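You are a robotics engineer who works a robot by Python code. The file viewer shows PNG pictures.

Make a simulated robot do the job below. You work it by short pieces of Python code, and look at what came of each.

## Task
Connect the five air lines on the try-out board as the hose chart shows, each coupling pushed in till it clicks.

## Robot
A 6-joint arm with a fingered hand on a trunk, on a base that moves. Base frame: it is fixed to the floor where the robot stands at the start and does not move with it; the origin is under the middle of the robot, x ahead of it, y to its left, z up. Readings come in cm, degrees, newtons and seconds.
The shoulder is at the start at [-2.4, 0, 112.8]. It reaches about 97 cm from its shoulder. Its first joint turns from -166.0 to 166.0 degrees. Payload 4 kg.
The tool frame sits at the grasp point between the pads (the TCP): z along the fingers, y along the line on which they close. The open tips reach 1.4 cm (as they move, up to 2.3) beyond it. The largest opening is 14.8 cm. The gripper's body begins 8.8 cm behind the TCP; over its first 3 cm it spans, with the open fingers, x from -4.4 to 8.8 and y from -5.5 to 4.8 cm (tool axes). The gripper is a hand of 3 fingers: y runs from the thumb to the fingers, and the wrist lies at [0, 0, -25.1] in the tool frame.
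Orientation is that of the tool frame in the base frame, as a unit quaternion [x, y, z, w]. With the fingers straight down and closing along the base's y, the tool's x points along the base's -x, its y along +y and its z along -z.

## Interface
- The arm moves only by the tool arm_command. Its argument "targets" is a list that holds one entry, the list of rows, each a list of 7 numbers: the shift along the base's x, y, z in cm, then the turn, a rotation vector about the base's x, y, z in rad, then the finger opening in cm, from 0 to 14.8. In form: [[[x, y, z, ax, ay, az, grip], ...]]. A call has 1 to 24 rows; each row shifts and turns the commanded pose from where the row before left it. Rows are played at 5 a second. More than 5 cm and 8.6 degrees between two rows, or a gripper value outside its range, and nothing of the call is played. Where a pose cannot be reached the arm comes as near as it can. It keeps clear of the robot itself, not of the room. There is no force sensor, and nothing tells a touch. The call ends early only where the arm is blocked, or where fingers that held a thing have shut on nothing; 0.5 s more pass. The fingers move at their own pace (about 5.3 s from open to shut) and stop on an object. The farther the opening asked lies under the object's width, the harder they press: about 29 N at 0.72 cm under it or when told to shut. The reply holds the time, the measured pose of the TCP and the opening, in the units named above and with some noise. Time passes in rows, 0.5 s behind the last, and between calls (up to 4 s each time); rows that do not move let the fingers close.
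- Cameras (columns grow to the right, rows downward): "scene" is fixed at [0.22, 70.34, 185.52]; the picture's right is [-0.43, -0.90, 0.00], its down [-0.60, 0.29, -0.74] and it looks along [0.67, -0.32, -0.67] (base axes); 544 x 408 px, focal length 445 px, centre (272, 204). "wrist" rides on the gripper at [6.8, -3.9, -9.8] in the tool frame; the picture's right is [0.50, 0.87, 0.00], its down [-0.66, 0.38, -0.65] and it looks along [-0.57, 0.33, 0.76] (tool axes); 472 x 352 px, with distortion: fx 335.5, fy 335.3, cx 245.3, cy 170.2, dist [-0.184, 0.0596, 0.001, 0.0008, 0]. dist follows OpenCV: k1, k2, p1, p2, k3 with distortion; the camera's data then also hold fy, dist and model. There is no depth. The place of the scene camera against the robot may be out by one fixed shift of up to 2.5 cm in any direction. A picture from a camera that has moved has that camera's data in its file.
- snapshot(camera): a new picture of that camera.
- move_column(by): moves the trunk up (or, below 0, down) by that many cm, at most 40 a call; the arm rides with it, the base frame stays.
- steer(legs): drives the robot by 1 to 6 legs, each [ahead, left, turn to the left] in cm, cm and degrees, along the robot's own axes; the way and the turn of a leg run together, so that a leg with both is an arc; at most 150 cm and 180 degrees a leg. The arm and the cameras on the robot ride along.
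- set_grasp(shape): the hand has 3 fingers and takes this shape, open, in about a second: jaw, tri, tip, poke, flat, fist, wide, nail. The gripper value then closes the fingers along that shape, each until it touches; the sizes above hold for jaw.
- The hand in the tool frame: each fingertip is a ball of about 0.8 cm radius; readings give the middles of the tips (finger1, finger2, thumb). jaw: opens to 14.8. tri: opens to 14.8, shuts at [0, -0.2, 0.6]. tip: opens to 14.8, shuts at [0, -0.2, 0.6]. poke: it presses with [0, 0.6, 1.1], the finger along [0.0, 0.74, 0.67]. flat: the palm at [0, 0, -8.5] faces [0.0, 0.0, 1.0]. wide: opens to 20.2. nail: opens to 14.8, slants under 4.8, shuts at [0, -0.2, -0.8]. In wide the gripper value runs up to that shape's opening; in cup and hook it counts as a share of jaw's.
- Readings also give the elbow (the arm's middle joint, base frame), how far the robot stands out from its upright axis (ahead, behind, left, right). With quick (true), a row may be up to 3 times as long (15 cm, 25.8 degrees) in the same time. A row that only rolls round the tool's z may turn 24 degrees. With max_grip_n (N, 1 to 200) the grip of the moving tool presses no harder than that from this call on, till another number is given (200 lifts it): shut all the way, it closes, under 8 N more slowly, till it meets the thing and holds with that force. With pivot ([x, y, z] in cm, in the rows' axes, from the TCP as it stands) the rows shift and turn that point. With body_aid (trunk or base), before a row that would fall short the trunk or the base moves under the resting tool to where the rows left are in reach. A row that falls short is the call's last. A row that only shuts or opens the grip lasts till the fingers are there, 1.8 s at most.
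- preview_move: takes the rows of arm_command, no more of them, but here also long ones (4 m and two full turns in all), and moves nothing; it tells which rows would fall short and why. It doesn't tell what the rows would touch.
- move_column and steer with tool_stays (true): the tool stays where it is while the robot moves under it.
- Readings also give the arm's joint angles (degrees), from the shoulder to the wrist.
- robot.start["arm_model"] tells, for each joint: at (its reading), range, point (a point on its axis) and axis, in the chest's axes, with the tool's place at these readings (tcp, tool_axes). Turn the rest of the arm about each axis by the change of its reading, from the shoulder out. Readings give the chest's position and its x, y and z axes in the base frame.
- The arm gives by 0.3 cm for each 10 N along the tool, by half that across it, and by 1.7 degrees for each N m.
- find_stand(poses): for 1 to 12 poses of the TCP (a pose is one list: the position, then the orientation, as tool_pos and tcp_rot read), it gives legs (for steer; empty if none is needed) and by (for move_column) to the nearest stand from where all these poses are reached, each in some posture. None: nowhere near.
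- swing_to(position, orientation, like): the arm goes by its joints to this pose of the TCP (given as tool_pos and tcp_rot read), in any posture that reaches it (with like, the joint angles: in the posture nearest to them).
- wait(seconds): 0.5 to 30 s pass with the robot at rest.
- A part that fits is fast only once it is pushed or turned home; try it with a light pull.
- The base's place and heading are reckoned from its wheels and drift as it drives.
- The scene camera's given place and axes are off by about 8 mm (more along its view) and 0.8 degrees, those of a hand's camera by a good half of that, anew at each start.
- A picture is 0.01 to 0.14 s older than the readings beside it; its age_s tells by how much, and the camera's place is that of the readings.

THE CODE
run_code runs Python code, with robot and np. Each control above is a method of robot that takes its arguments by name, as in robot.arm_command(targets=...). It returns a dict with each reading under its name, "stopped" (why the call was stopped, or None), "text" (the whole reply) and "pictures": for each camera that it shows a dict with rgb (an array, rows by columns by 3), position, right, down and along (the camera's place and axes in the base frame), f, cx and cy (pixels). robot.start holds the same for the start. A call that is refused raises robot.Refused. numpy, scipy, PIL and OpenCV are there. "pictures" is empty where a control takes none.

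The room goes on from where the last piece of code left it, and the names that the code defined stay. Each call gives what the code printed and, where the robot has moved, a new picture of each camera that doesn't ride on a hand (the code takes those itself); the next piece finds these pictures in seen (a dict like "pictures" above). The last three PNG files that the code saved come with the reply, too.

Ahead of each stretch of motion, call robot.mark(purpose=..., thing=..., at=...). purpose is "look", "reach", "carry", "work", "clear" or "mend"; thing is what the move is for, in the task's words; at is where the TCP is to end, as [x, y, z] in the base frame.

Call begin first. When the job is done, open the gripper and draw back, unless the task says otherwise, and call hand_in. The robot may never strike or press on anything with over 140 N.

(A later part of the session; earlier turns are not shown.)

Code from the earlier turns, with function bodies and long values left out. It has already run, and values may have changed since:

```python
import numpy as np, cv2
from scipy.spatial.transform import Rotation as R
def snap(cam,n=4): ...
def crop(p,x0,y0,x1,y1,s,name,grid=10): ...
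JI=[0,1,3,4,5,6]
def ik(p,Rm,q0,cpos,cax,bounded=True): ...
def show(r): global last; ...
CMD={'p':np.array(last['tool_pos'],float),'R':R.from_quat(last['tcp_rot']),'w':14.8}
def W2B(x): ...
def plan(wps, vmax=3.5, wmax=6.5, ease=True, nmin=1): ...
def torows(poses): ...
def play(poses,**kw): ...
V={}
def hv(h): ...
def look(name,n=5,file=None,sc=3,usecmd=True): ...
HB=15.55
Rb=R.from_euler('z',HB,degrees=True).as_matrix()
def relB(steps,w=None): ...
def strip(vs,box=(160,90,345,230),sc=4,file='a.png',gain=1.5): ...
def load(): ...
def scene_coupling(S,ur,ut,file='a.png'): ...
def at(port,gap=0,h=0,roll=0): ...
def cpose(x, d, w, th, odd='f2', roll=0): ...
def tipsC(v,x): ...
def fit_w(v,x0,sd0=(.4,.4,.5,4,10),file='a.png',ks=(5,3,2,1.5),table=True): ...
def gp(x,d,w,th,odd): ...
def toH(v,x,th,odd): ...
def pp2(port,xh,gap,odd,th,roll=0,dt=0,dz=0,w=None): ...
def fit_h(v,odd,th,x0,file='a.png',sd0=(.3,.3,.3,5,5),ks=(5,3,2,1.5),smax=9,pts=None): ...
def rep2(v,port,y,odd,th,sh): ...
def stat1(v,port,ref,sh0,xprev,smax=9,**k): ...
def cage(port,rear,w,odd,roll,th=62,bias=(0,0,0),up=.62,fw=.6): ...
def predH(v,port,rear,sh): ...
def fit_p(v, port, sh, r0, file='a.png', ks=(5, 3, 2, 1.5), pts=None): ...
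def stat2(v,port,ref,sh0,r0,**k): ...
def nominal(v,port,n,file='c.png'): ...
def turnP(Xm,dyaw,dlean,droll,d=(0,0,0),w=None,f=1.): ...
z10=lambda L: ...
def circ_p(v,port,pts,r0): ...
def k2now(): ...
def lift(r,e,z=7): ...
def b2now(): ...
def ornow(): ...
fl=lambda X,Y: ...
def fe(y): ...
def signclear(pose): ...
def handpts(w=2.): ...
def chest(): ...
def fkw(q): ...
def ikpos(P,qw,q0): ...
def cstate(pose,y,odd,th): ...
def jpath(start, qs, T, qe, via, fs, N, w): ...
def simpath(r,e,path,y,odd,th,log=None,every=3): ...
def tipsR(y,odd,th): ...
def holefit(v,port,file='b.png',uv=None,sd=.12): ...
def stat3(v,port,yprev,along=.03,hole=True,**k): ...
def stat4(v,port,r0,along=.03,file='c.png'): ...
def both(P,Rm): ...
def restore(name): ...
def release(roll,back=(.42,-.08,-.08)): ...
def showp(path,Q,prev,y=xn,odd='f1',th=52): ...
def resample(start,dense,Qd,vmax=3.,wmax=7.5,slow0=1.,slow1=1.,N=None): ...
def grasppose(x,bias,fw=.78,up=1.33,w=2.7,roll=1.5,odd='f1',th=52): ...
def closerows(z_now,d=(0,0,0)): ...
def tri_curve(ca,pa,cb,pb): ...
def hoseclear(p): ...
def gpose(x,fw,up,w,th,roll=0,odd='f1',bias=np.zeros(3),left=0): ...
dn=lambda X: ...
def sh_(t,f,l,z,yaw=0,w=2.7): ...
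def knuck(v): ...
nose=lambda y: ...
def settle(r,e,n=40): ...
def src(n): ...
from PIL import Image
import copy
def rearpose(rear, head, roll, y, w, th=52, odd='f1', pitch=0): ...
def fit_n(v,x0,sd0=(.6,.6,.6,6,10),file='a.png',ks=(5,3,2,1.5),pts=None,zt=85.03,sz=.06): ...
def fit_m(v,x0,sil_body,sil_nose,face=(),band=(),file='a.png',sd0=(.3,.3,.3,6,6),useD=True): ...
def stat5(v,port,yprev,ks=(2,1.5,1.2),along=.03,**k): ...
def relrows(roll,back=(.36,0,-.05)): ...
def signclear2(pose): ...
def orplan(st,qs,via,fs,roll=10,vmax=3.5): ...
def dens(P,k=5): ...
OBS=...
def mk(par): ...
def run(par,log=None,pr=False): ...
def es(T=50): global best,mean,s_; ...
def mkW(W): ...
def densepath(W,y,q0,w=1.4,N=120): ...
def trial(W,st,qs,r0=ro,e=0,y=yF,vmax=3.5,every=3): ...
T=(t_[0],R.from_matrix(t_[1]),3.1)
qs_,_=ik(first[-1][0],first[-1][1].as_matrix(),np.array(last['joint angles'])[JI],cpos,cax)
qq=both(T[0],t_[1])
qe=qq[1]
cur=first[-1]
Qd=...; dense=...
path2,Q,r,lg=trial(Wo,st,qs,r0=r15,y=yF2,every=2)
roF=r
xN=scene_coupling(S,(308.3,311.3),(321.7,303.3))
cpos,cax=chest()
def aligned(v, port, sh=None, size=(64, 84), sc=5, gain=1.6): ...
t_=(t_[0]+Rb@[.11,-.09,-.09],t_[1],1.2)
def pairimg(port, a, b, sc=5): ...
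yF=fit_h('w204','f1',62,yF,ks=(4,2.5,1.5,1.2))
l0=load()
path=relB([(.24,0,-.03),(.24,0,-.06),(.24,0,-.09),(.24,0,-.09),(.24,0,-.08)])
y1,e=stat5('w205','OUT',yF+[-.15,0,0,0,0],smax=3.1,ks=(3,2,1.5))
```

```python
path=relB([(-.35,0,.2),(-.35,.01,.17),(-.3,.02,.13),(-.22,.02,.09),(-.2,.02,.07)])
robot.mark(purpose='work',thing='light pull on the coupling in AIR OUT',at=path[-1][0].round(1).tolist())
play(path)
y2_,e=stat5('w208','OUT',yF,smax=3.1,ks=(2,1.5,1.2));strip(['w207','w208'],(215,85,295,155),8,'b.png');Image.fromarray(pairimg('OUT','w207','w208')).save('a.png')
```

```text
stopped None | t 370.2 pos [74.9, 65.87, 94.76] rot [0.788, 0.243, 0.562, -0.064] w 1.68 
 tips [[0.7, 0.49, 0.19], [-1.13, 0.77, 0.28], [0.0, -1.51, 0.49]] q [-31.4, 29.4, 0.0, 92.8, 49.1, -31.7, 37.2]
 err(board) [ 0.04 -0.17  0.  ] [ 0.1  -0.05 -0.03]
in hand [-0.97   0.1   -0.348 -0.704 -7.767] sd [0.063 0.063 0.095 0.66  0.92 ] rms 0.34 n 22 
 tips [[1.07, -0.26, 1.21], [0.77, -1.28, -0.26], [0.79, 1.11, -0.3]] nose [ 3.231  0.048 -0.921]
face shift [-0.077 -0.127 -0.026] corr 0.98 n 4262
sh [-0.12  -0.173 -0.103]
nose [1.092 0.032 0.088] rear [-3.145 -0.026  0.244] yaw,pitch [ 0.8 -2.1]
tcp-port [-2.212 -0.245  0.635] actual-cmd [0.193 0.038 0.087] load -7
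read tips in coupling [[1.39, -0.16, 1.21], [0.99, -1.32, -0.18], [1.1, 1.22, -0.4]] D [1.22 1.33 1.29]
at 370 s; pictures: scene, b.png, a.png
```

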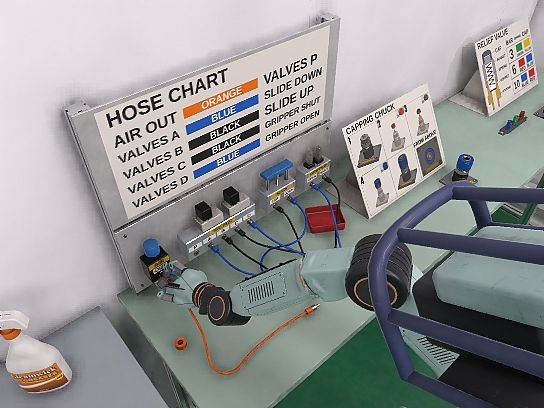

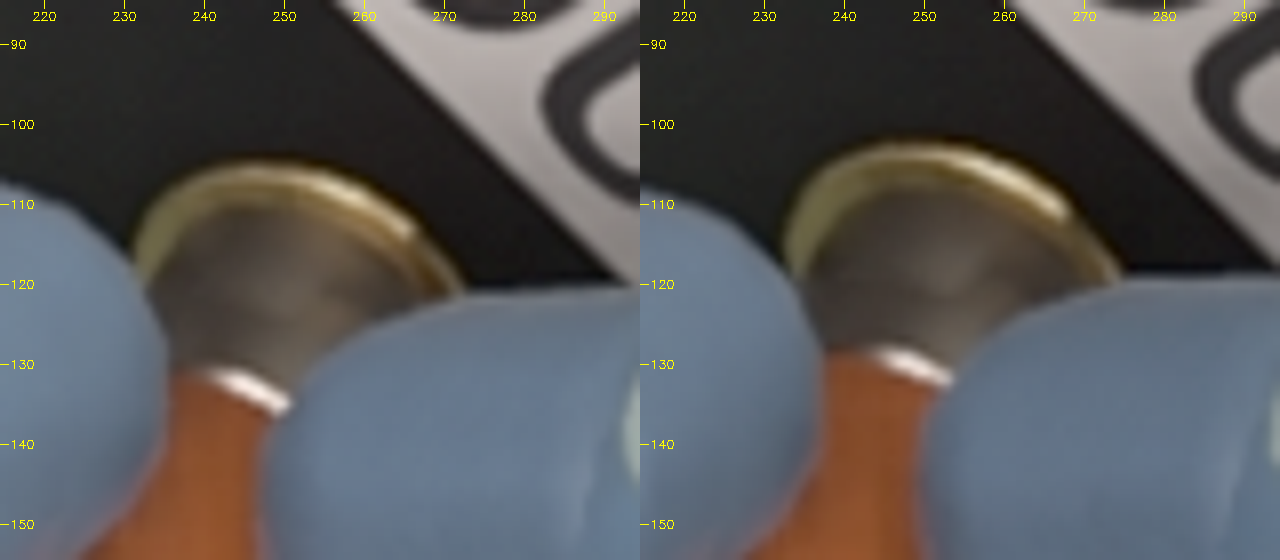

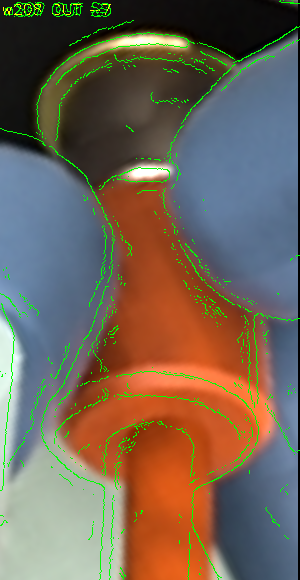

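```python
S=snap('scene',8);crop(S,290,290,335,325,20,'c.png',5)
first=relrows(18,(.34,0,-.12))
t_=cpose(xN,[.3,0,2.3],3.1,52,'f1',1.5);T=(t_[0],R.from_matrix(t_[1]),3.1)
cpos,cax=chest();qs_,_=ik(first[-1][0],first[-1][1].as_matrix(),np.array(last['joint angles'])[JI],cpos,cax);qq=both(T[0],t_[1]);print(W2B(T[0]),qs_,qq);qe=qq[1]
cur=first[-1]
dense,Qd=jpath(cur,qs_,T,qe,[(84,40,98.5),(74,30,98.5),(65.5,21,94.5)],[(.18,.08),(.5,.5),(.82,.93)],120,3.1)
path,Q=resample(cur,dense,Qd,3.8,7.8,1.8,.9)
showp(path,Q,cur);path=first+path;print(len(path))
print(robot.preview_move(targets=[torows(path[:24])])['text'][:100])
```

```text
Traceback (most recent call last):
  File "code343", line 3, in <module>
    t_=cpose(xN,[.3,0,2.3],3.1,52,'f1',1.5);T=(t_[0],R.from_matrix(t_[1]),3.1)
  File "code117", line 4, in cpose
    Rm=toolR(x[3],th,roll,-x[4],odd);A=R.from_euler('ZY',[x[3],-x[4]],degrees=True).as_matrix();return (x[:3]+A@np.array(d,float)-Rm@GH(odd),Rm,w)
                           ~^^^
IndexError: index 4 is out of bounds for axis 0 with size 4
at 370 s; pictures: c.png
```

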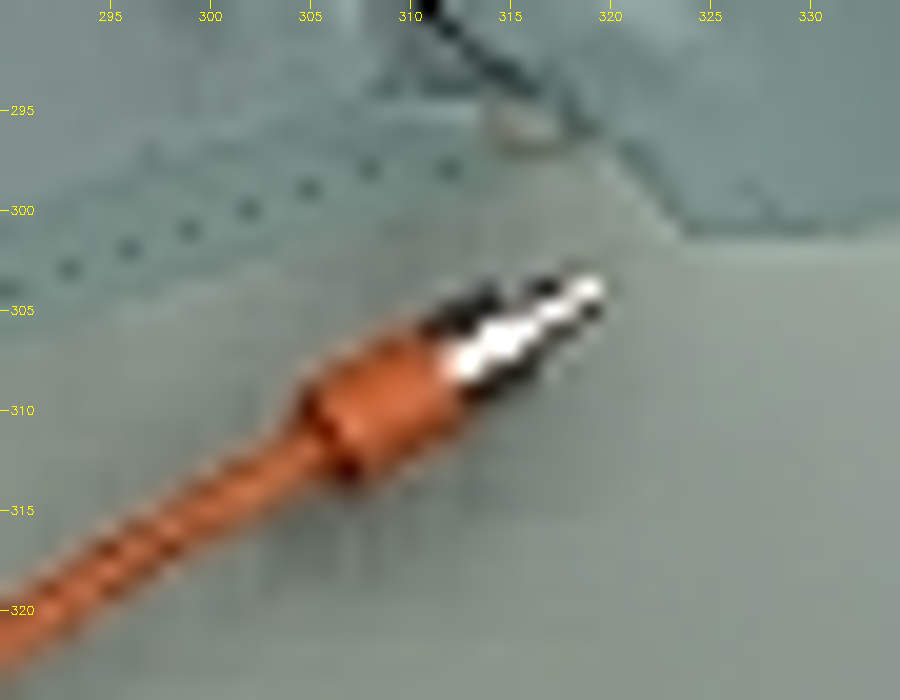

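```python
xN=np.r_[scene_coupling(S,(305.8,311.4),(319.5,303.8)),0]
t_=cpose(xN,[.3,0,2.3],3.1,52,'f1',1.5);T=(t_[0],R.from_matrix(t_[1]),3.1)
cpos,cax=chest();qs_,_=ik(first[-1][0],first[-1][1].as_matrix(),np.array(last['joint angles'])[JI],cpos,cax);qq=both(T[0],t_[1]);print(W2B(T[0]),qs_,qq);qe=qq[1]
cur=first[-1]
dense,Qd=jpath(cur,qs_,T,qe,[(84,40,98.5),(74,30,98.5),(65.5,21.5,94.5)],[(.18,.08),(.5,.5),(.82,.93)],120,3.1)
path,Q=resample(cur,dense,Qd,3.8,7.8,1.8,.9)
showp(path,Q,cur);path=first+path;print(len(path))
print(robot.preview_move(targets=[torows(path[:24])])['text'][:100])
```

```text
[63.542 19.811 85.78 ] -83.6 4.35
[63.46  19.451 88.979] [-32.005  26.826  95.612  49.747 -32.15   36.812] (array([ -31.,   27.,   95.,  -43.,   89., -150.]), array([-31.,  27.,  95., 137., -89.,  30.]))
[86.6 42.6 96. ] [-5. 15. 19.] [-32.  24.  99.  51. -33.  37.] sign 54.0 zmin 93.7 step 2.1 1.2
[84.3 41.  97.4] [-9. 14. 21.] [-34.  20. 104.  55. -36.  36.] sign 53.7 zmin 95.0 step 3.2 3.7
[81.5 38.7 97.5] [-15.  13.  22.] [-35.  16. 108.  62. -40.  36.] sign 52.2 zmin 95.1 step 3.6 6.2
[79.3 36.5 97.5] [-22.  11.  24.] [-37.  14. 111.  70. -45.  35.] sign 51.0 zmin 95.1 step 3.2 7.5
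[77.4 34.5 97.5] [-30.   9.  24.] [-39.  13. 112.  78. -51.  35.] sign 49.9 zmin 95.2 step 2.8 7.5
[75.7 32.7 97.6] [-37.   7.  25.] [-40.  12. 113.  85. -55.  34.] sign 48.2 zmin 95.3 step 2.6 7.5
[74.  30.9 97.6] [-44.   5.  25.] [-41.  12. 112.  93. -60.  33.] sign 46.6 zmin 95.5 step 2.5 7.5
[72.5 29.4 97.5] [-51.   3.  24.] [-41.  12. 111.  99. -64.  33.] sign 45.2 zmin 95.6 step 2.3 7.5
[71.1 27.9 97.1] [-58.   1.  23.] [-41.  12. 109. 106. -69.  32.] sign 44.0 zmin 95.3 step 2.1 7.5
[69.9 26.7 96.6] [-65.  -0.  21.] [-41.  13. 107. 112. -73.  32.] sign 42.8 zmin 94.9 step 1.9 7.5
[68.7 25.4 96.1] [-72.  -2.  19.] [-40.  15. 104. 118. -76.  32.] sign 41.8 zmin 94.4 step 1.8 7.5
[67.5 24.2 95.3] [-79.  -3.  16.] [-38.  16. 102. 123. -80.  31.] sign 40.8 zmin 93.7 step 1.8 7.5
[66.4 23.  94.4] [-86.  -4.  13.] [-36.  18.  99. 128. -83.  31.] sign 39.9 zmin 92.9 step 1.9 7.4
[65.2 21.7 92.8] [-93.  -4.   9.] [-34.  20.  97. 133. -86.  30.] sign 38.9 zmin 91.5 step 2.4 7.4
[64.2 20.8 90.6] [-97.  -2.   5.] [-32.  23.  96. 136. -88.  30.] sign 38.0 zmin 89.5 step 2.5 5.9
[63.8 20.4 89.1] [-99.  -1.   3.] [-31.  26.  95. 137. -89.  30.] sign 37.5 zmin 88.0 step 1.7 3.0
[63.6 20.2 88. ] [-99.   0.   1.] [-31.  27.  95. 137. -89.  30.] sign 37.3 zmin 87.0 step 1.1 1.9
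21
every row is in reach
fingertips at the last pose, as now bent (base frame): [[55.6, 34.9, 89.5], [5
at 370 s; pictures: scene
```

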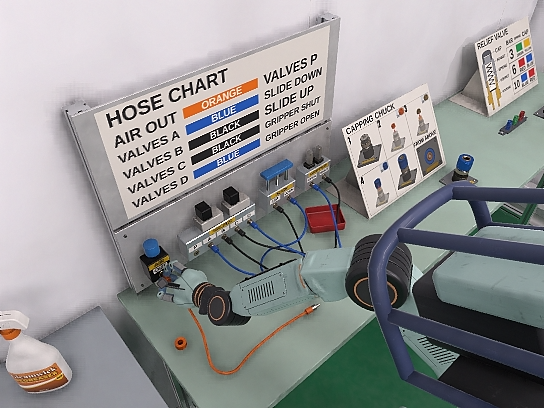

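```python
robot.mark(purpose='clear',thing='coupling in AIR OUT',at=path[3][0].round(1).tolist())
play(path[:4]);look('w209',usecmd=False,file='c.png')
robot.mark(purpose='reach',thing='free coupling of the orange air line',at=path[-1][0].round(1).tolist())
play(path[4:]);print(load())
look('w210',file='b.png',usecmd=False);xN1=fit_w('w210',xN,sd0=(.5,.5,.3,4,3),ks=(8,5,3,2,1.5));print(xN1[3]-HB,W2B(V['w210']['P']-CMD['p']))
```

```text
stopped None | t 371.9 pos [73.41, 65.04, 95.74] rot [0.789, 0.244, 0.561, -0.064] w 2.97 
 tips [[2.02, 1.23, 0.62], [-1.93, 1.1, 0.61], [0.04, -2.31, 0.57]] q [-31.9, 26.6, 0.0, 96.2, 49.2, -32.1, 37.4]
 err(board) [-0.36 -0.2  -0.04] [0.04 0.12 0.04]
stopped None | t 375.7 pos [55.7, 35.62, 88.93] rot [0.801, -0.408, 0.25, 0.359] w 3.03 
 tips [[2.02, 1.23, 0.62], [-1.93, 1.1, 0.61], [0.04, -2.31, 0.57]] q [-30.7, 27.1, 0.0, 95.8, 137.0, -88.7, 29.6]
 err(board) [-0.25 -0.07 -0.05] [0.12 0.03 0.32]
0
coupling [63.558 20.04  85.752] heading,pitch [-83.1  -0.2] sd [0.036 0.028 0.064 0.452 0.724] rms 0.47 n 57
-98.64386820545725 [-0.211 -0.081 -0.098]
at 376 s; pictures: scene, c.png, b.png, a.png
```

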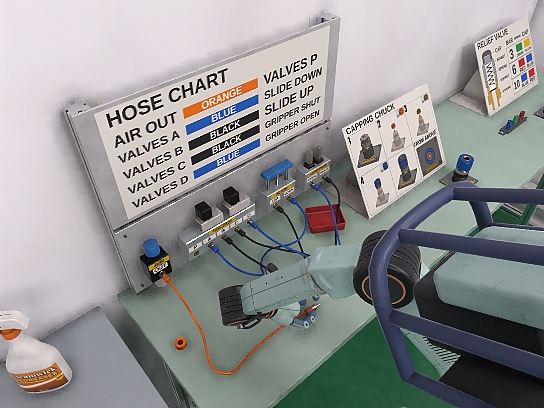

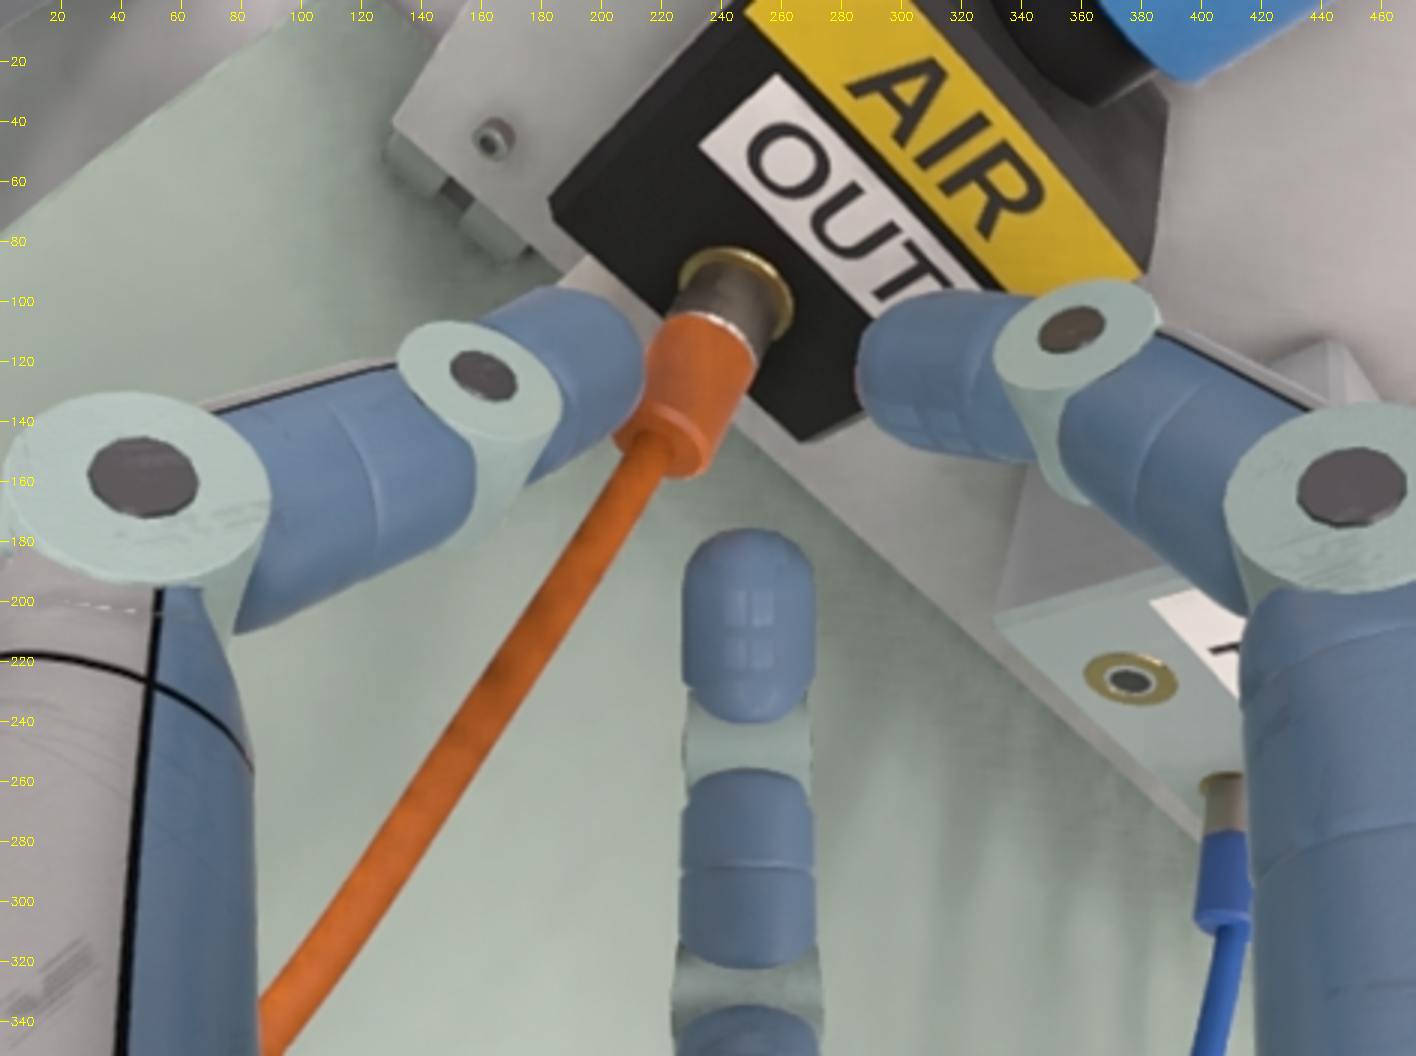

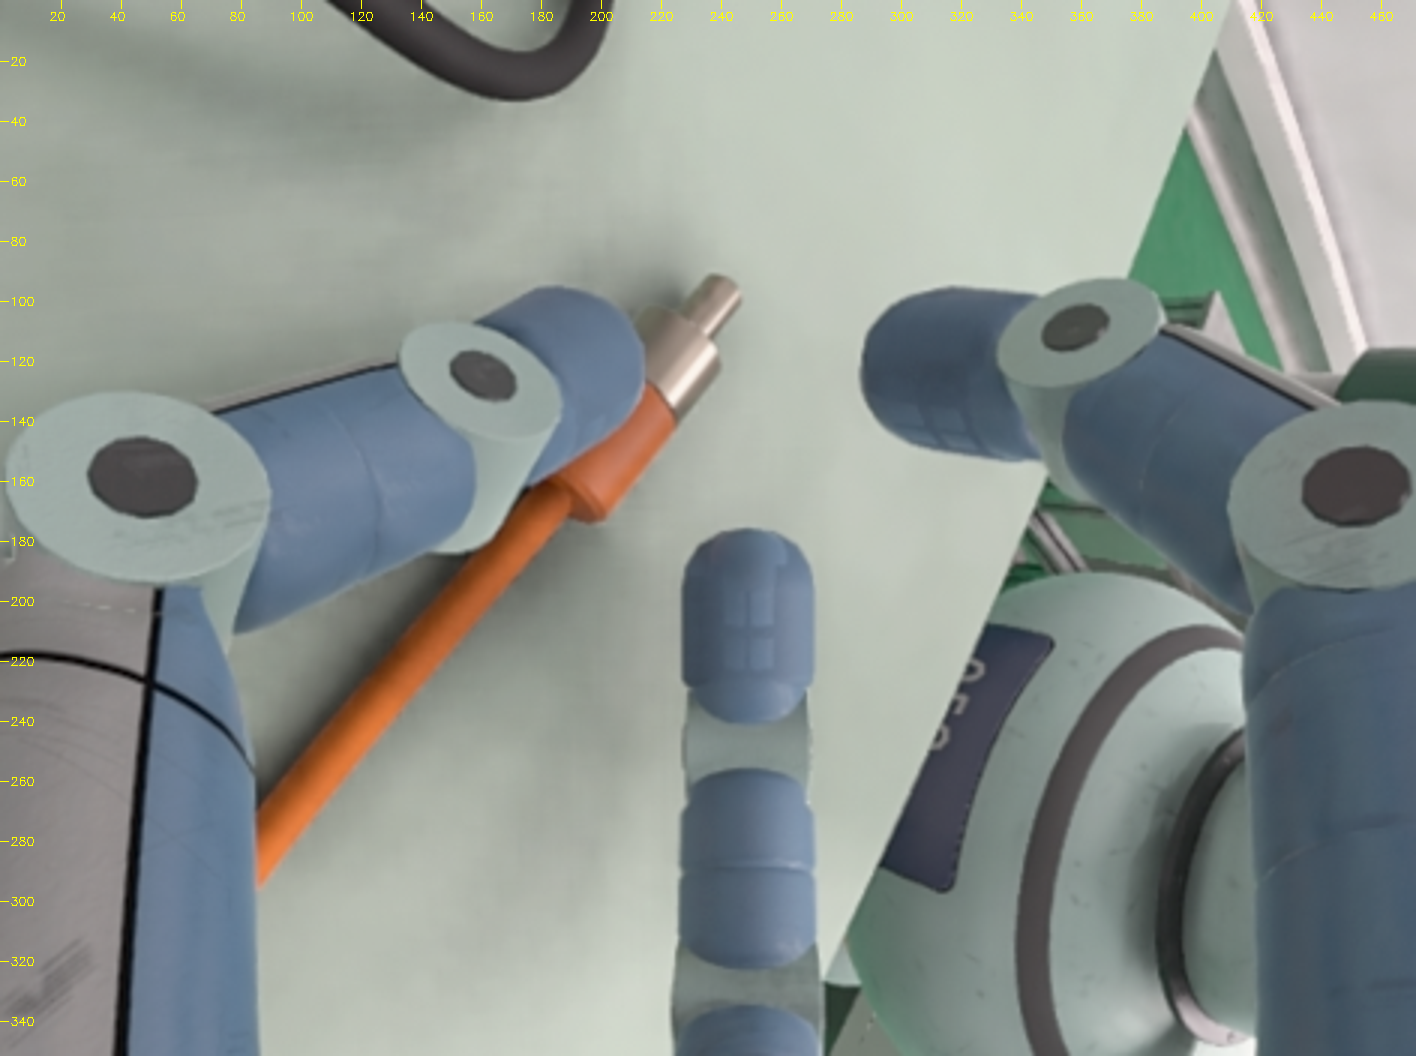

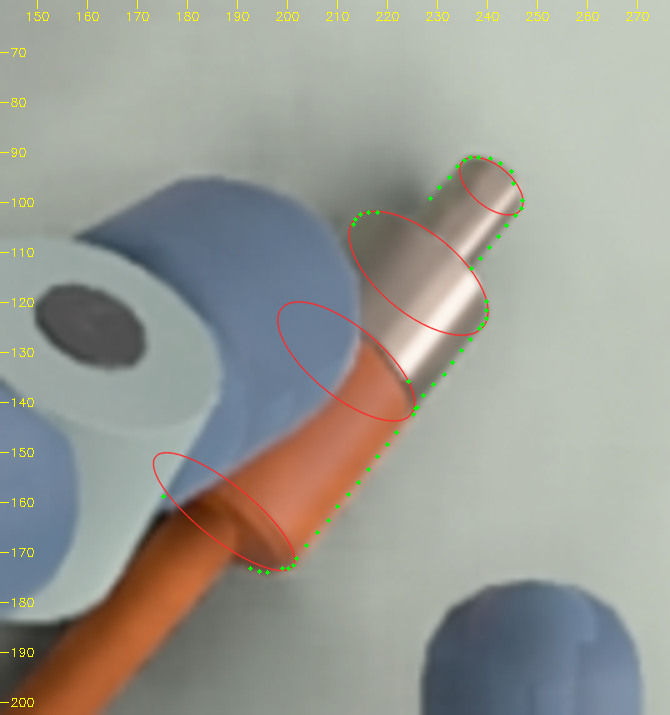

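```python
g=grasppose(xN1,Rb@[.2,.03,-.02])
robot.mark(purpose='reach',thing='free coupling of the orange air line',at=g[0].round(1).tolist())
play(plan([(g[0]+[0,0,.9],g[1],2.7),g],vmax=.9));print(load())
look('w211',usecmd=False);xN2=fit_w('w211',xN1,sd0=(.3,.3,.3,3,3),ks=(4,2.5,1.5));yh=toH('w211',xN2,52,'f1');print(yh);tipsC('w211',xN2)
strip(['w166','w211','w180'],(180,90,320,220),3,'c.png')
```

```text
stopped None | t 377.0 pos [55.98, 35.45, 86.93] rot [0.803, -0.405, 0.252, 0.358] w 2.71 
 tips [[1.93, 1.12, 0.61], [-1.9, 1.04, 0.68], [-0.02, -2.09, 0.63]] q [-30.3, 28.8, 0.0, 96.4, 136.4, -86.7, 30.7]
 err(board) [-0.21 -0.15 -0.15] [ 0.1  -0.02  0.3 ]
1
coupling [63.641 20.052 85.837] heading,pitch [-83.2  -0.8] sd [0.022 0.021 0.034 0.272 0.363] rms 0.67 n 84
[-0.919  0.069 -1.161 -0.476 -0.778]
tips in coupling [[2.82, -0.35, 2.52], [0.94, -2.15, -0.01], [0.85, 1.49, -0.01]] z [3.28 0.79 0.78]
at 377 s; pictures: scene, a.png, c.png
```

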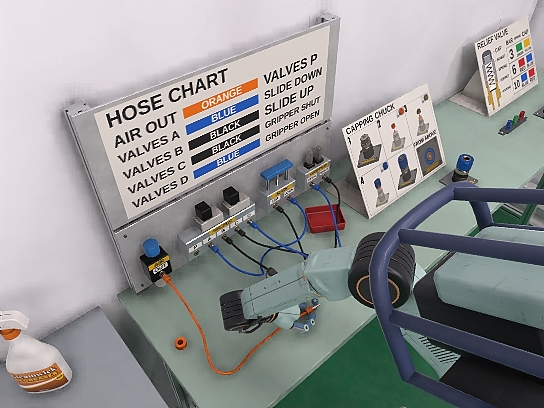

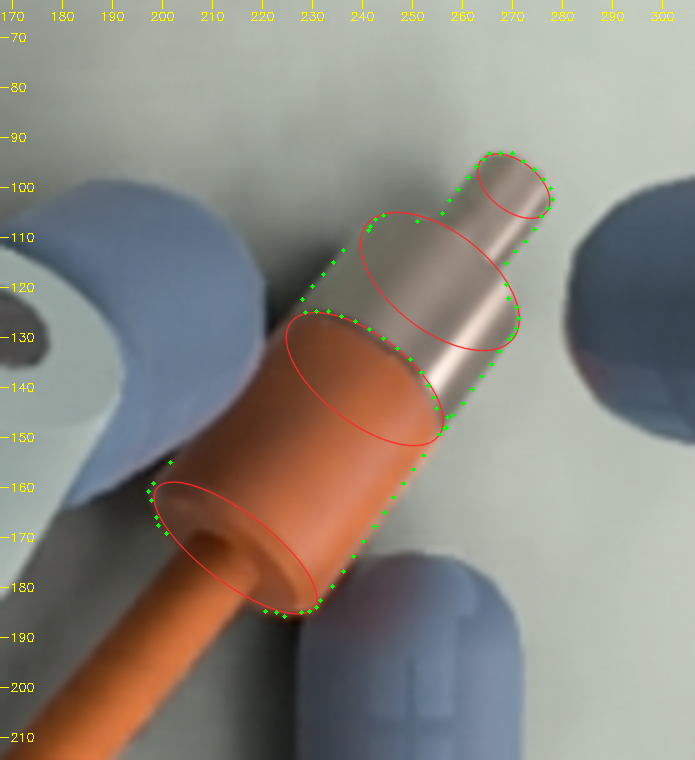

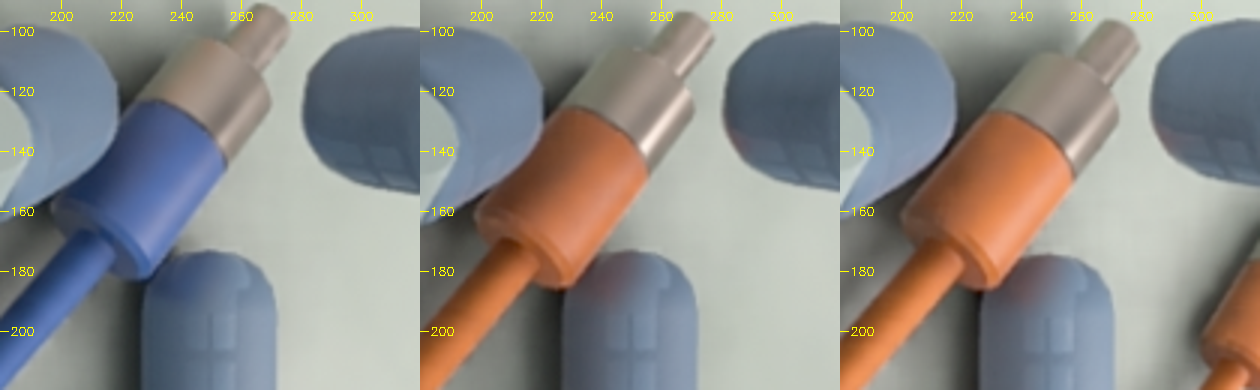

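```python
play(closerows(87.03,hv(xN2[3]+90)*.08),max_grip_n=10);print(load())
look('w212',usecmd=False);TH=52
yP=fit_h('w212','f1',52,np.array([-.8,.05,-.95,0,0]),ks=(4,2.5,1.5));tipsR(yP,'f1',52)
strip(['w211','w212','w167'],(180,90,320,220),3,'c.png')
yP=yP+[.05,-.03,-.15,0,0]
rN=copy.deepcopy(roF);rN.carry(0,[at('OUT',-1,0,18)])
OBA=np.vstack([dens([(92,28.8,9.2),(89,28.8,9.2),(86,28.3,8.5),(82,26.3,6.3),(79.5,23,3.2),(80,20.5,1)]),OBS])
for roll in (-28,):
    t_=pp2('P',yP,1.5,'f1',52,roll);T=(t_[0],R.from_matrix(t_[1]),1.4)
    cpos,cax=chest();qs=np.array(last['joint angles'])[JI];qe=both(T[0],t_[1])[1]
    first=relB([(0,0,-.12),(0,0,.35),(0,0,.7)]);cur=first[-1];qs,_=ik(cur[0],cur[1].as_matrix(),qs,cpos,cax)
    dense,Qd=jpath(cur,qs,T,qe,[(64.8,20.2,91.5),(71.5,25.5,95.5),(80,32,96.3),(85.3,33.8,95.5)],[(.14,.05),(.42,.4),(.72,.82),(.9,.98)],100,1.4)
    path,Q=resample(cur,dense,Qd,3.,7.5,1.2,.6)
    showp(path,Q,cur,yP,'f1',52);path=first+path;print(len(path))
    print([round(np.linalg.norm(((p[0]+p[1].apply(handpts(1.8)))@Rb-[0,0,85.03])[:,None]-OBA[None],axis=2).min(),1) for p in path+[cage('P',[-3.5,0,0],2.9,'f1',roll,62)]])
    r=copy.deepcopy(rN);simpath(r,1,path,yP,'f1',52,None,3)
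    g2=cage('P',[-3.,0,0],2.9,'f1',roll,62);X=(g2[0]+g2[1].apply(handpts(2.9)))@Rb-[0,0,85.03];print('cage clear A',np.linalg.norm(X[:,None]-OBA[None],axis=2).min(),'own hose',np.linalg.norm(X[:,None]-dens(r.pts()[0][:10])[None],axis=2).min(),'cam',X[-6:].mean(0))
print(robot.preview_move(targets=[torows(path[:24])])['text'][:100])
```

```text
stopped None | t 378.8 pos [56.05, 35.55, 86.85] rot [0.803, -0.405, 0.251, 0.357] w 1.79 
 tips [[0.67, 0.37, 0.15], [-1.09, 0.77, 0.4], [-0.04, -1.54, 0.46]] q [-30.3, 29.2, 0.0, 96.1, 136.3, -86.5, 30.8]
 err(board) [-0.19 -0.06  0.03] [ 0.25 -0.01  0.29]
0
in hand [-0.768  0.017 -0.959  1.405 -0.596] sd [0.026 0.034 0.047 0.358 0.452] rms 0.52 n 44 
 tips [[1.57, -0.36, 1.46], [0.8, -1.59, 0.29], [0.89, 1.02, 0.12]] nose [ 3.47   0.121 -1.003]
read tips in coupling [[1.34, -0.04, 1.48], [0.71, -1.25, 0.28], [0.67, 1.28, 0.05]] D [1.48 1.28 1.28]
[89.132 43.83   9.182  0.    18.   ] F [-0.24 -0.36 -0.51] M roll,pitch,yaw [-0.8 -1.4  1.3] max [0.8 1.8 1.3] | far [64. 18.  1.] -97
[64.1 20.2 88.1] [-96.  -2.   3.] [-31.  26.  96. 136. -87.  29.] sign 37.5 zmin 87.5 step 1.5 2.0
[64.8 20.9 90.2] [-92.  -4.   4.] [-32.  23.  97. 135. -86.  27.] sign 38.1 zmin 89.6 step 2.3 4.7
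[66.  21.9 91.8] [-85.  -5.   4.] [-33.  21.  97. 132. -83.  22.] sign 38.9 zmin 91.2 step 2.2 7.3
[67.1 22.9 92.7] [-77.  -6.   4.] [-34.  19.  98. 129. -81.  17.] sign 39.7 zmin 92.1 step 1.9 7.4
[68.3 23.9 93.4] [-70.  -6.   3.] [-35.  18.  98. 127. -78.  12.] sign 40.5 zmin 92.8 step 1.8 7.4
[69.4 24.9 94. ] [-63.  -5.   2.] [-36.  17.  99. 124. -75.   7.] sign 41.3 zmin 93.4 step 1.7 7.4
[70.6 25.8 94.4] [-56.  -5.   0.] [-37.  17.  99. 121. -72.   2.] sign 42.3 zmin 93.8 step 1.7 7.4
[71.9 26.8 94.6] [-49.  -4.  -2.] [-37.  17.  99. 118. -70.  -3.] sign 43.3 zmin 94.0 step 1.7 7.4
[73.  27.8 94.8] [-42.  -4.  -4.] [-37.  17.  99. 116. -67.  -8.] sign 44.3 zmin 94.1 step 1.7 7.4
[74.2 28.8 94.9] [-35.  -3.  -7.] [-37.  17.  99. 113. -64. -13.] sign 45.2 zmin 94.2 step 1.7 7.4
[75.5 29.7 95.1] [-29.  -2. -10.] [-37.  18.  99. 110. -61. -18.] sign 46.0 zmin 94.3 step 1.7 7.4
[76.9 30.7 95.2] [-22.  -2. -13.] [-37.  18.  99. 107. -58. -23.] sign 46.8 zmin 94.4 step 1.8 7.4
[78.5 31.6 95.2] [-16.  -1. -16.] [-37.  19.  98. 104. -55. -28.] sign 47.3 zmin 94.3 step 1.9 7.4
[80.5 32.3 95.2] [-10.  -1. -20.] [-36.  21.  96. 101. -52. -33.] sign 47.4 zmin 94.2 step 2.2 7.4
[82.8 33.  94.8] [ -4.  -1. -24.] [-35.  23.  94.  98. -49. -39.] sign 47.7 zmin 93.7 step 2.4 7.1
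[84.5 33.3 94.5] [ -1.  -1. -26.] [-34.  25.  91.  97. -48. -41.] sign 47.8 zmin 93.3 step 1.8 3.7
[85.7 33.3 94.3] [ -0.  -0. -27.] [-33.  26.  90.  96. -47. -43.] sign 47.8 zmin 93.0 step 1.2 1.2
[86.4 33.3 94.2] [ -0.  -0. -28.] [-33.  27.  88.  96. -47. -43.] sign 47.8 zmin 92.8 step 0.7 1.0
21
[np.float64(3.6), np.float64(3.6), np.float64(3.8), np.float64(4.4), np.float64(5.7), np.float64(6.6), np.float64(7.1), np.float64(7.5), np.float64(7.8), np.float64(8.0), np.float64(8.0), np.float64(7.7), np.float64(7.1), np.float64(6.8), np.float64(6.3), np.float64(5.7), np.float64(4.9), np.float64(4.0), np.float64(3.6), np.float64(3.2), np.float64(3.0), np.float64(2.2)]
2 [64. 20.  2.] [-97.  -1.   1.] F [-0.2  0.1 -0.4] M [ 0.1 -0.1 -0. ] | far [89. 44.  9.] -1
5 [66. 22.  7.] [-85.  -5.   4.] F [ 0.03  0.13 -0.54] M [ 0.2 -2.5 -0.8] | far [89. 44.  9.] -1
8 [69. 25.  9.] [-63.  -5.   2.] F [ 0.15  0.16 -0.56] M [ 0.1 -3.4 -2.1] | far [89. 44.  9.] -1
11 [73. 28. 10.] [-42.  -4.  -4.] F [ 0.27  0.17 -0.51] M [ 0.  -3.2 -3.2] | far [89. 44.  9.] -1
14 [77. 31. 10.] [-22.  -2. -13.] F [ 0.3   0.18 -0.48] M [ 0.  -2.7 -4. ] | far [89. 44.  9.] -1
17 [83. 33. 10.] [ -4.  -1. -24.] F [ 0.26  0.24 -0.44] M [ 0.2 -1.9 -3.7] | far [89. 44.  9.] -1
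20 [86. 33.  9.] [ -0.  -0. -28.] F [ 0.1   0.33 -0.43] M [ 0.3 -1.7 -3. ] | far [89. 44.  9.] -1
cage clear A 1.6444134802716879 own hose 4.760893413922978 cam [82.274 44.397 14.078]
every row is in reach
fingertips at the last pose, as now bent (base frame): [[75.2, 56.2, 95.7], [7
at 379 s; pictures: scene, a.png, c.png
```

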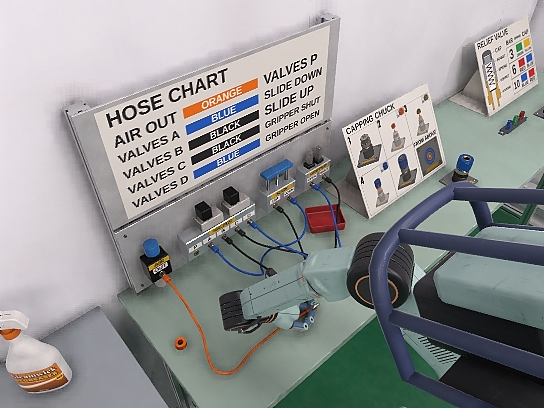

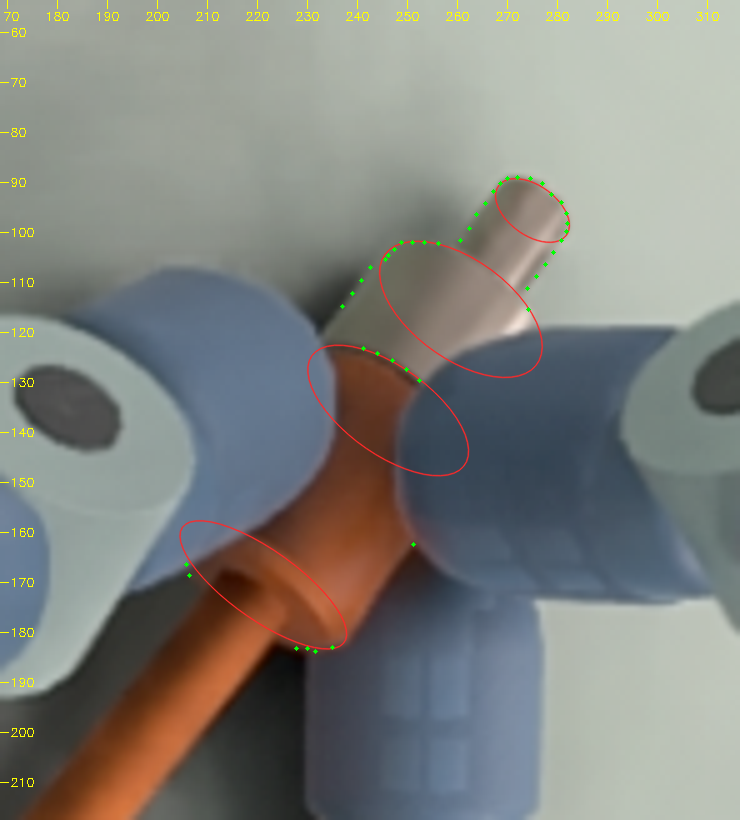

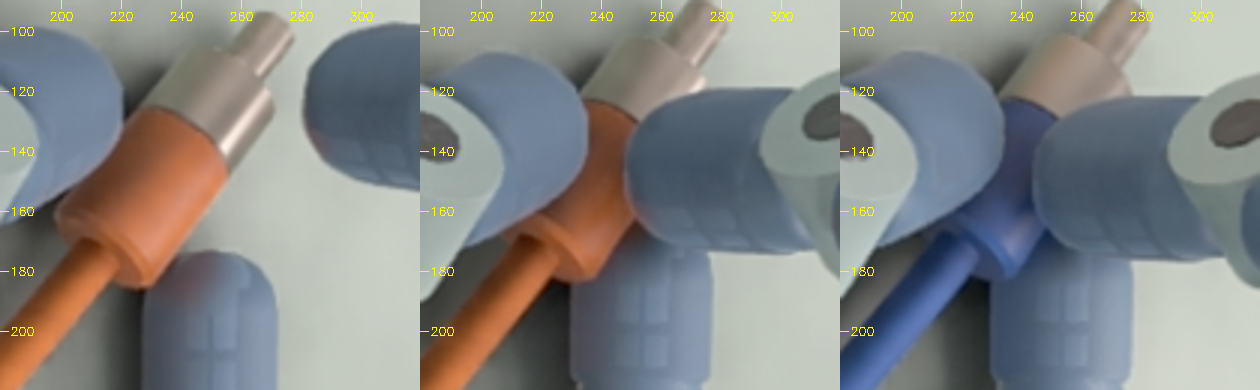

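```python
c0,a0=cstate(cur,yP,'f1',52)
Wp=[(c0[0],c0[1],c0[2]-85.03,a0[0],a0[2],a0[1]),(65.3,21.2,5,-88,-5,3),(70.5,25.5,8,-62,-20,7),(77,30.8,9.3,-28,-32,6),(83,33.1,9.5,-5,-35,2),(86.4,33.33,9.18,0,-35,0)]
dense,Qd=densepath(Wp,yP,qs);path,Q=resample(cur,dense,Qd,3.,7.5,1.2,.6)
showp(path,Q,cur,yP,'f1',52);path=first+path;print(len(path))
print([round(np.linalg.norm(((p[0]+p[1].apply(handpts(1.8)))@Rb-[0,0,85.03])[:,None]-OBA[None],axis=2).min(),1).item() for p in path])
r=copy.deepcopy(rN);lg=[];simpath(r,1,path,yP,'f1',52,lg,3)
print('own hose',[round(np.linalg.norm(((p[0]+p[1].apply(handpts(1.8)))@Rb-[0,0,85.03])[:,None]-dens(X[:12])[None],axis=2).min(),1).item() for p,X in zip(path[2::3],lg)])
print(robot.preview_move(targets=[torows(path[:24])])['text'][:100])
```

```text
[64.3 20.3 88. ] [-94.   1.  -1.] [-31.  29.  94. 135. -90.  26.] sign 37.6 zmin 87.4 step 1.5 3.9
[65.1 21.  89.8] [-89.   3.  -4.] [-32.  29.  92. 133. -93.  19.] sign 38.2 zmin 89.2 step 2.2 6.4
[66.2 22.  90.9] [-83.   4.  -8.] [-34.  29.  90. 130. -94.  13.] sign 39.0 zmin 90.2 step 2.0 7.4
[67.5 23.  91.8] [-77.   5. -12.] [-35.  31.  87. 127. -95.   6.] sign 39.9 zmin 91.0 step 2.0 7.4
[68.9 24.2 92.5] [-70.   6. -16.] [-36.  32.  85. 124. -96.  -1.] sign 40.9 zmin 91.6 step 2.0 7.4
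[70.3 25.3 93. ] [-63.   7. -20.] [-38.  32.  84. 121. -95.  -7.] sign 42.0 zmin 91.7 step 2.0 7.4
[71.6 26.5 93.4] [-56.   7. -23.] [-39.  33.  84. 117. -93. -12.] sign 43.2 zmin 91.9 step 1.9 7.4
[72.9 27.7 93.7] [-49.   7. -26.] [-40.  33.  84. 114. -91. -17.] sign 44.4 zmin 92.0 step 1.9 7.4
[74.2 28.9 94. ] [-42.   7. -28.] [-40.  32.  85. 111. -88. -22.] sign 45.4 zmin 92.1 step 1.9 7.4
[75.6 30.  94.2] [-34.   6. -31.] [-41.  32.  86. 107. -84. -26.] sign 46.5 zmin 92.1 step 1.9 7.4
[77.2 30.9 94.3] [-27.   6. -32.] [-41.  31.  88. 103. -79. -29.] sign 47.4 zmin 92.2 step 1.9 7.4
[78.8 31.7 94.4] [-20.   5. -33.] [-40.  30.  90. 100. -74. -32.] sign 48.2 zmin 92.2 step 1.8 7.4
[80.5 32.5 94.5] [-12.   4. -34.] [-39.  28.  91.  96. -67. -36.] sign 48.8 zmin 92.3 step 1.9 7.4
[82.7 33.1 94.5] [ -6.   2. -35.] [-37.  28.  91.  94. -60. -40.] sign 48.6 zmin 92.4 step 2.3 7.1
[84.5 33.2 94.4] [ -2.   1. -35.] [-36.  28.  89.  93. -56. -43.] sign 48.4 zmin 92.4 step 1.8 3.5
[85.7 33.3 94.3] [ -1.   0. -35.] [-35.  29.  88.  94. -54. -45.] sign 48.3 zmin 92.3 step 1.2 1.7
[86.4 33.3 94.2] [ -0.  -0. -35.] [-34.  29.  87.  94. -53. -47.] sign 48.2 zmin 92.3 step 0.7 0.9
20
[3.6, 3.6, 3.8, 4.3, 5.3, 5.9, 6.3, 6.7, 7.0, 7.4, 7.2, 6.6, 6.1, 6.0, 5.6, 5.0, 4.1, 3.7, 3.4, 3.2]
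2 [64. 20.  2.] [-97.  -1.   1.] F [-0.2  0.1 -0.4] M [ 0.1 -0.1 -0. ] | far [89. 44.  9.] -1
5 [66. 22.  6.] [-83.   4.  -8.] F [-0.02  0.23 -0.43] M [ 0.4 -1.  -1.2] | far [89. 44.  9.] -1
8 [70. 25.  8.] [-63.   7. -20.] F [ 0.08  0.3  -0.4 ] M [ 0.5 -0.9 -2.2] | far [89. 44.  9.] -1
11 [74. 29.  9.] [-42.   7. -28.] F [ 0.23  0.29 -0.37] M [ 0.5 -0.8 -3.1] | far [89. 44.  9.] -1
14 [79. 32.  9.] [-20.   5. -33.] F [ 0.2   0.32 -0.37] M [ 0.4 -0.6 -3.7] | far [89. 44.  9.] -1
17 [85. 33.  9.] [ -2.   1. -35.] F [ 0.17  0.35 -0.38] M [ 0.4 -1.1 -3.4] | far [89. 44.  9.] -1
19 [86. 33.  9.] [ -0.  -0. -35.] F [ 0.1   0.38 -0.38] M [ 0.5 -1.3 -3.1] | far [89. 44.  9.] -1
own hose [9.6, 10.4, 9.8, 6.5, 5.6, 5.3]
every row is in reach
fingertips at the last pose, as now bent (base frame): [[75.1, 56.3, 95.6], [7
at 379 s; pictures: scene
```

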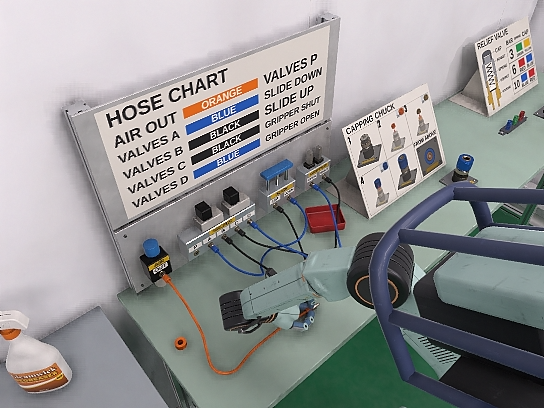

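```python
robot.mark(purpose='carry',thing='orange air line coupling to VALVES P',at=[float(x) for x in path[-1][0]])
r=play(path)
look('w213',usecmd=False); yP2=fit_h('w213','f1',52,yP); sh,ry=holefit('w213','P'); sh=sh+.03*ry; V['w213']['sh']=sh; rep2('w213','P',yP2,'f1',52,sh); print(load())
```

```text
stopped None | t 383.2 pos [74.63, 55.87, 95.0] rot [0.739, 0.445, 0.386, 0.327] w 1.71 
 tips [[0.34, 0.24, -0.02], [-1.09, 0.67, 0.37], [-0.04, -1.54, 0.46]] q [-34.2, 29.1, 0.0, 87.0, 94.0, -53.0, -46.9]
 err(board) [-0.23 -0.15 -0.13] [-0.21  0.22  0.03]
in hand [-0.763  0.064 -1.145 -1.541 -0.957] sd [0.039 0.045 0.069 0.408 0.62 ] rms 0.52 n 43 
 tips [[0.65, -0.16, 1.41], [0.5, -1.28, 0.39], [0.38, 1.11, 0.23]] nose [ 3.475 -0.05  -1.216]
hole px [292.5  68.9] shift [-0.131 -0.105 -0.049] ray [ 0.668 -0.699 -0.255]
nose [-1.703 -0.202  0.016] rear [-5.938 -0.007 -0.075] yaw,pitch [-2.6  1.2]
-1
at 383 s; pictures: scene, a.png, b.png
```

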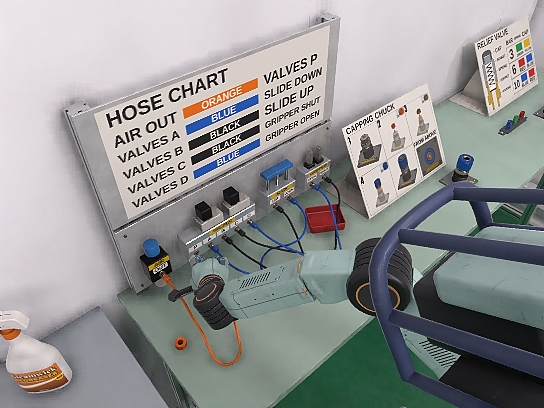

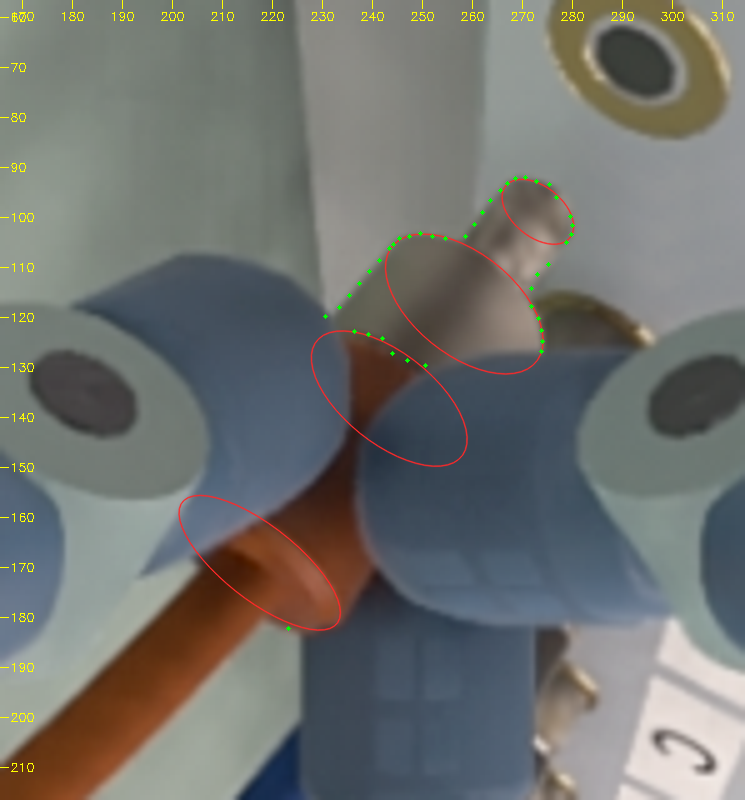

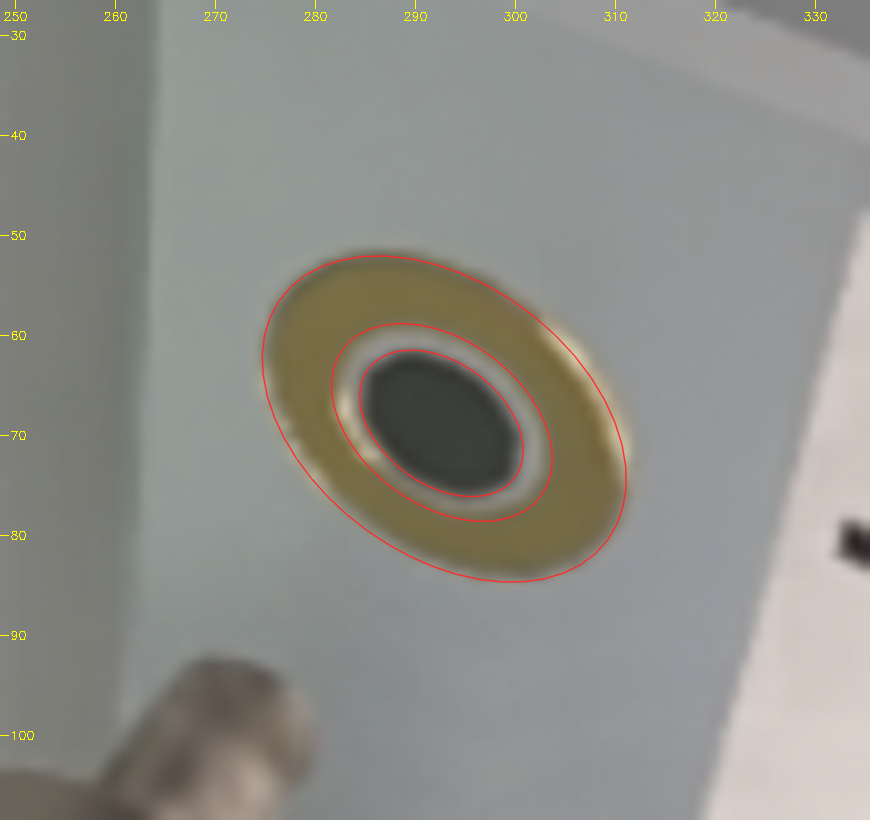

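```python
yP=yP2;REF='w213';SHR=sh.copy();OD='f1';TH=52
t_=pp2('P',yP,.42,'f1',52,-35);pos=t_[0]+Rb@(sh+np.array([.17,.12,.09]))
robot.mark(purpose='carry',thing='orange air line coupling into VALVES P',at=[float(x) for x in pos])
play(plan([(pos,t_[1],1.4)],vmax=.5,wmax=2))
yP,e=stat5('w214','P',yP,ks=(3,2,1.5))
```

```text
stopped None | t 384.3 pos [75.71, 56.21, 95.15] rot [0.732, 0.467, 0.383, 0.316] w 1.72 
 tips [[0.34, 0.24, -0.02], [-1.18, 0.59, 0.44], [-0.04, -1.54, 0.46]] q [-32.9, 29.1, 0.0, 85.7, 95.1, -49.3, -50.9]
 err(board) [-0.31 -0.09 -0.06] [-0.26  0.22  0.01]
in hand [-0.678 -0.021 -1.32  -1.143  0.357] sd [0.072 0.071 0.118 0.441 0.728] rms 0.57 n 45 
 tips [[0.62, -0.1, 1.58], [0.25, -1.21, 0.44], [0.29, 1.26, 0.34]] nose [ 3.561 -0.106 -1.294]
face shift [-0.022  0.139  0.091] corr 0.94 n 28637
sh [-0.048 -0.083 -0.003]
nose [-0.493 -0.039 -0.038] rear [-4.732 -0.12  -0.083] yaw,pitch [1.1 0.6]
tcp-port [-4.073  0.68   0.979] actual-cmd [-0.217  0.057 -0.027] load 0
read tips in coupling [[0.93, 0.0, 1.65], [0.6, -1.07, 0.47], [0.52, 1.35, 0.4]] D [1.65 1.17 1.4 ]
at 384 s; pictures: scene, a.png
```

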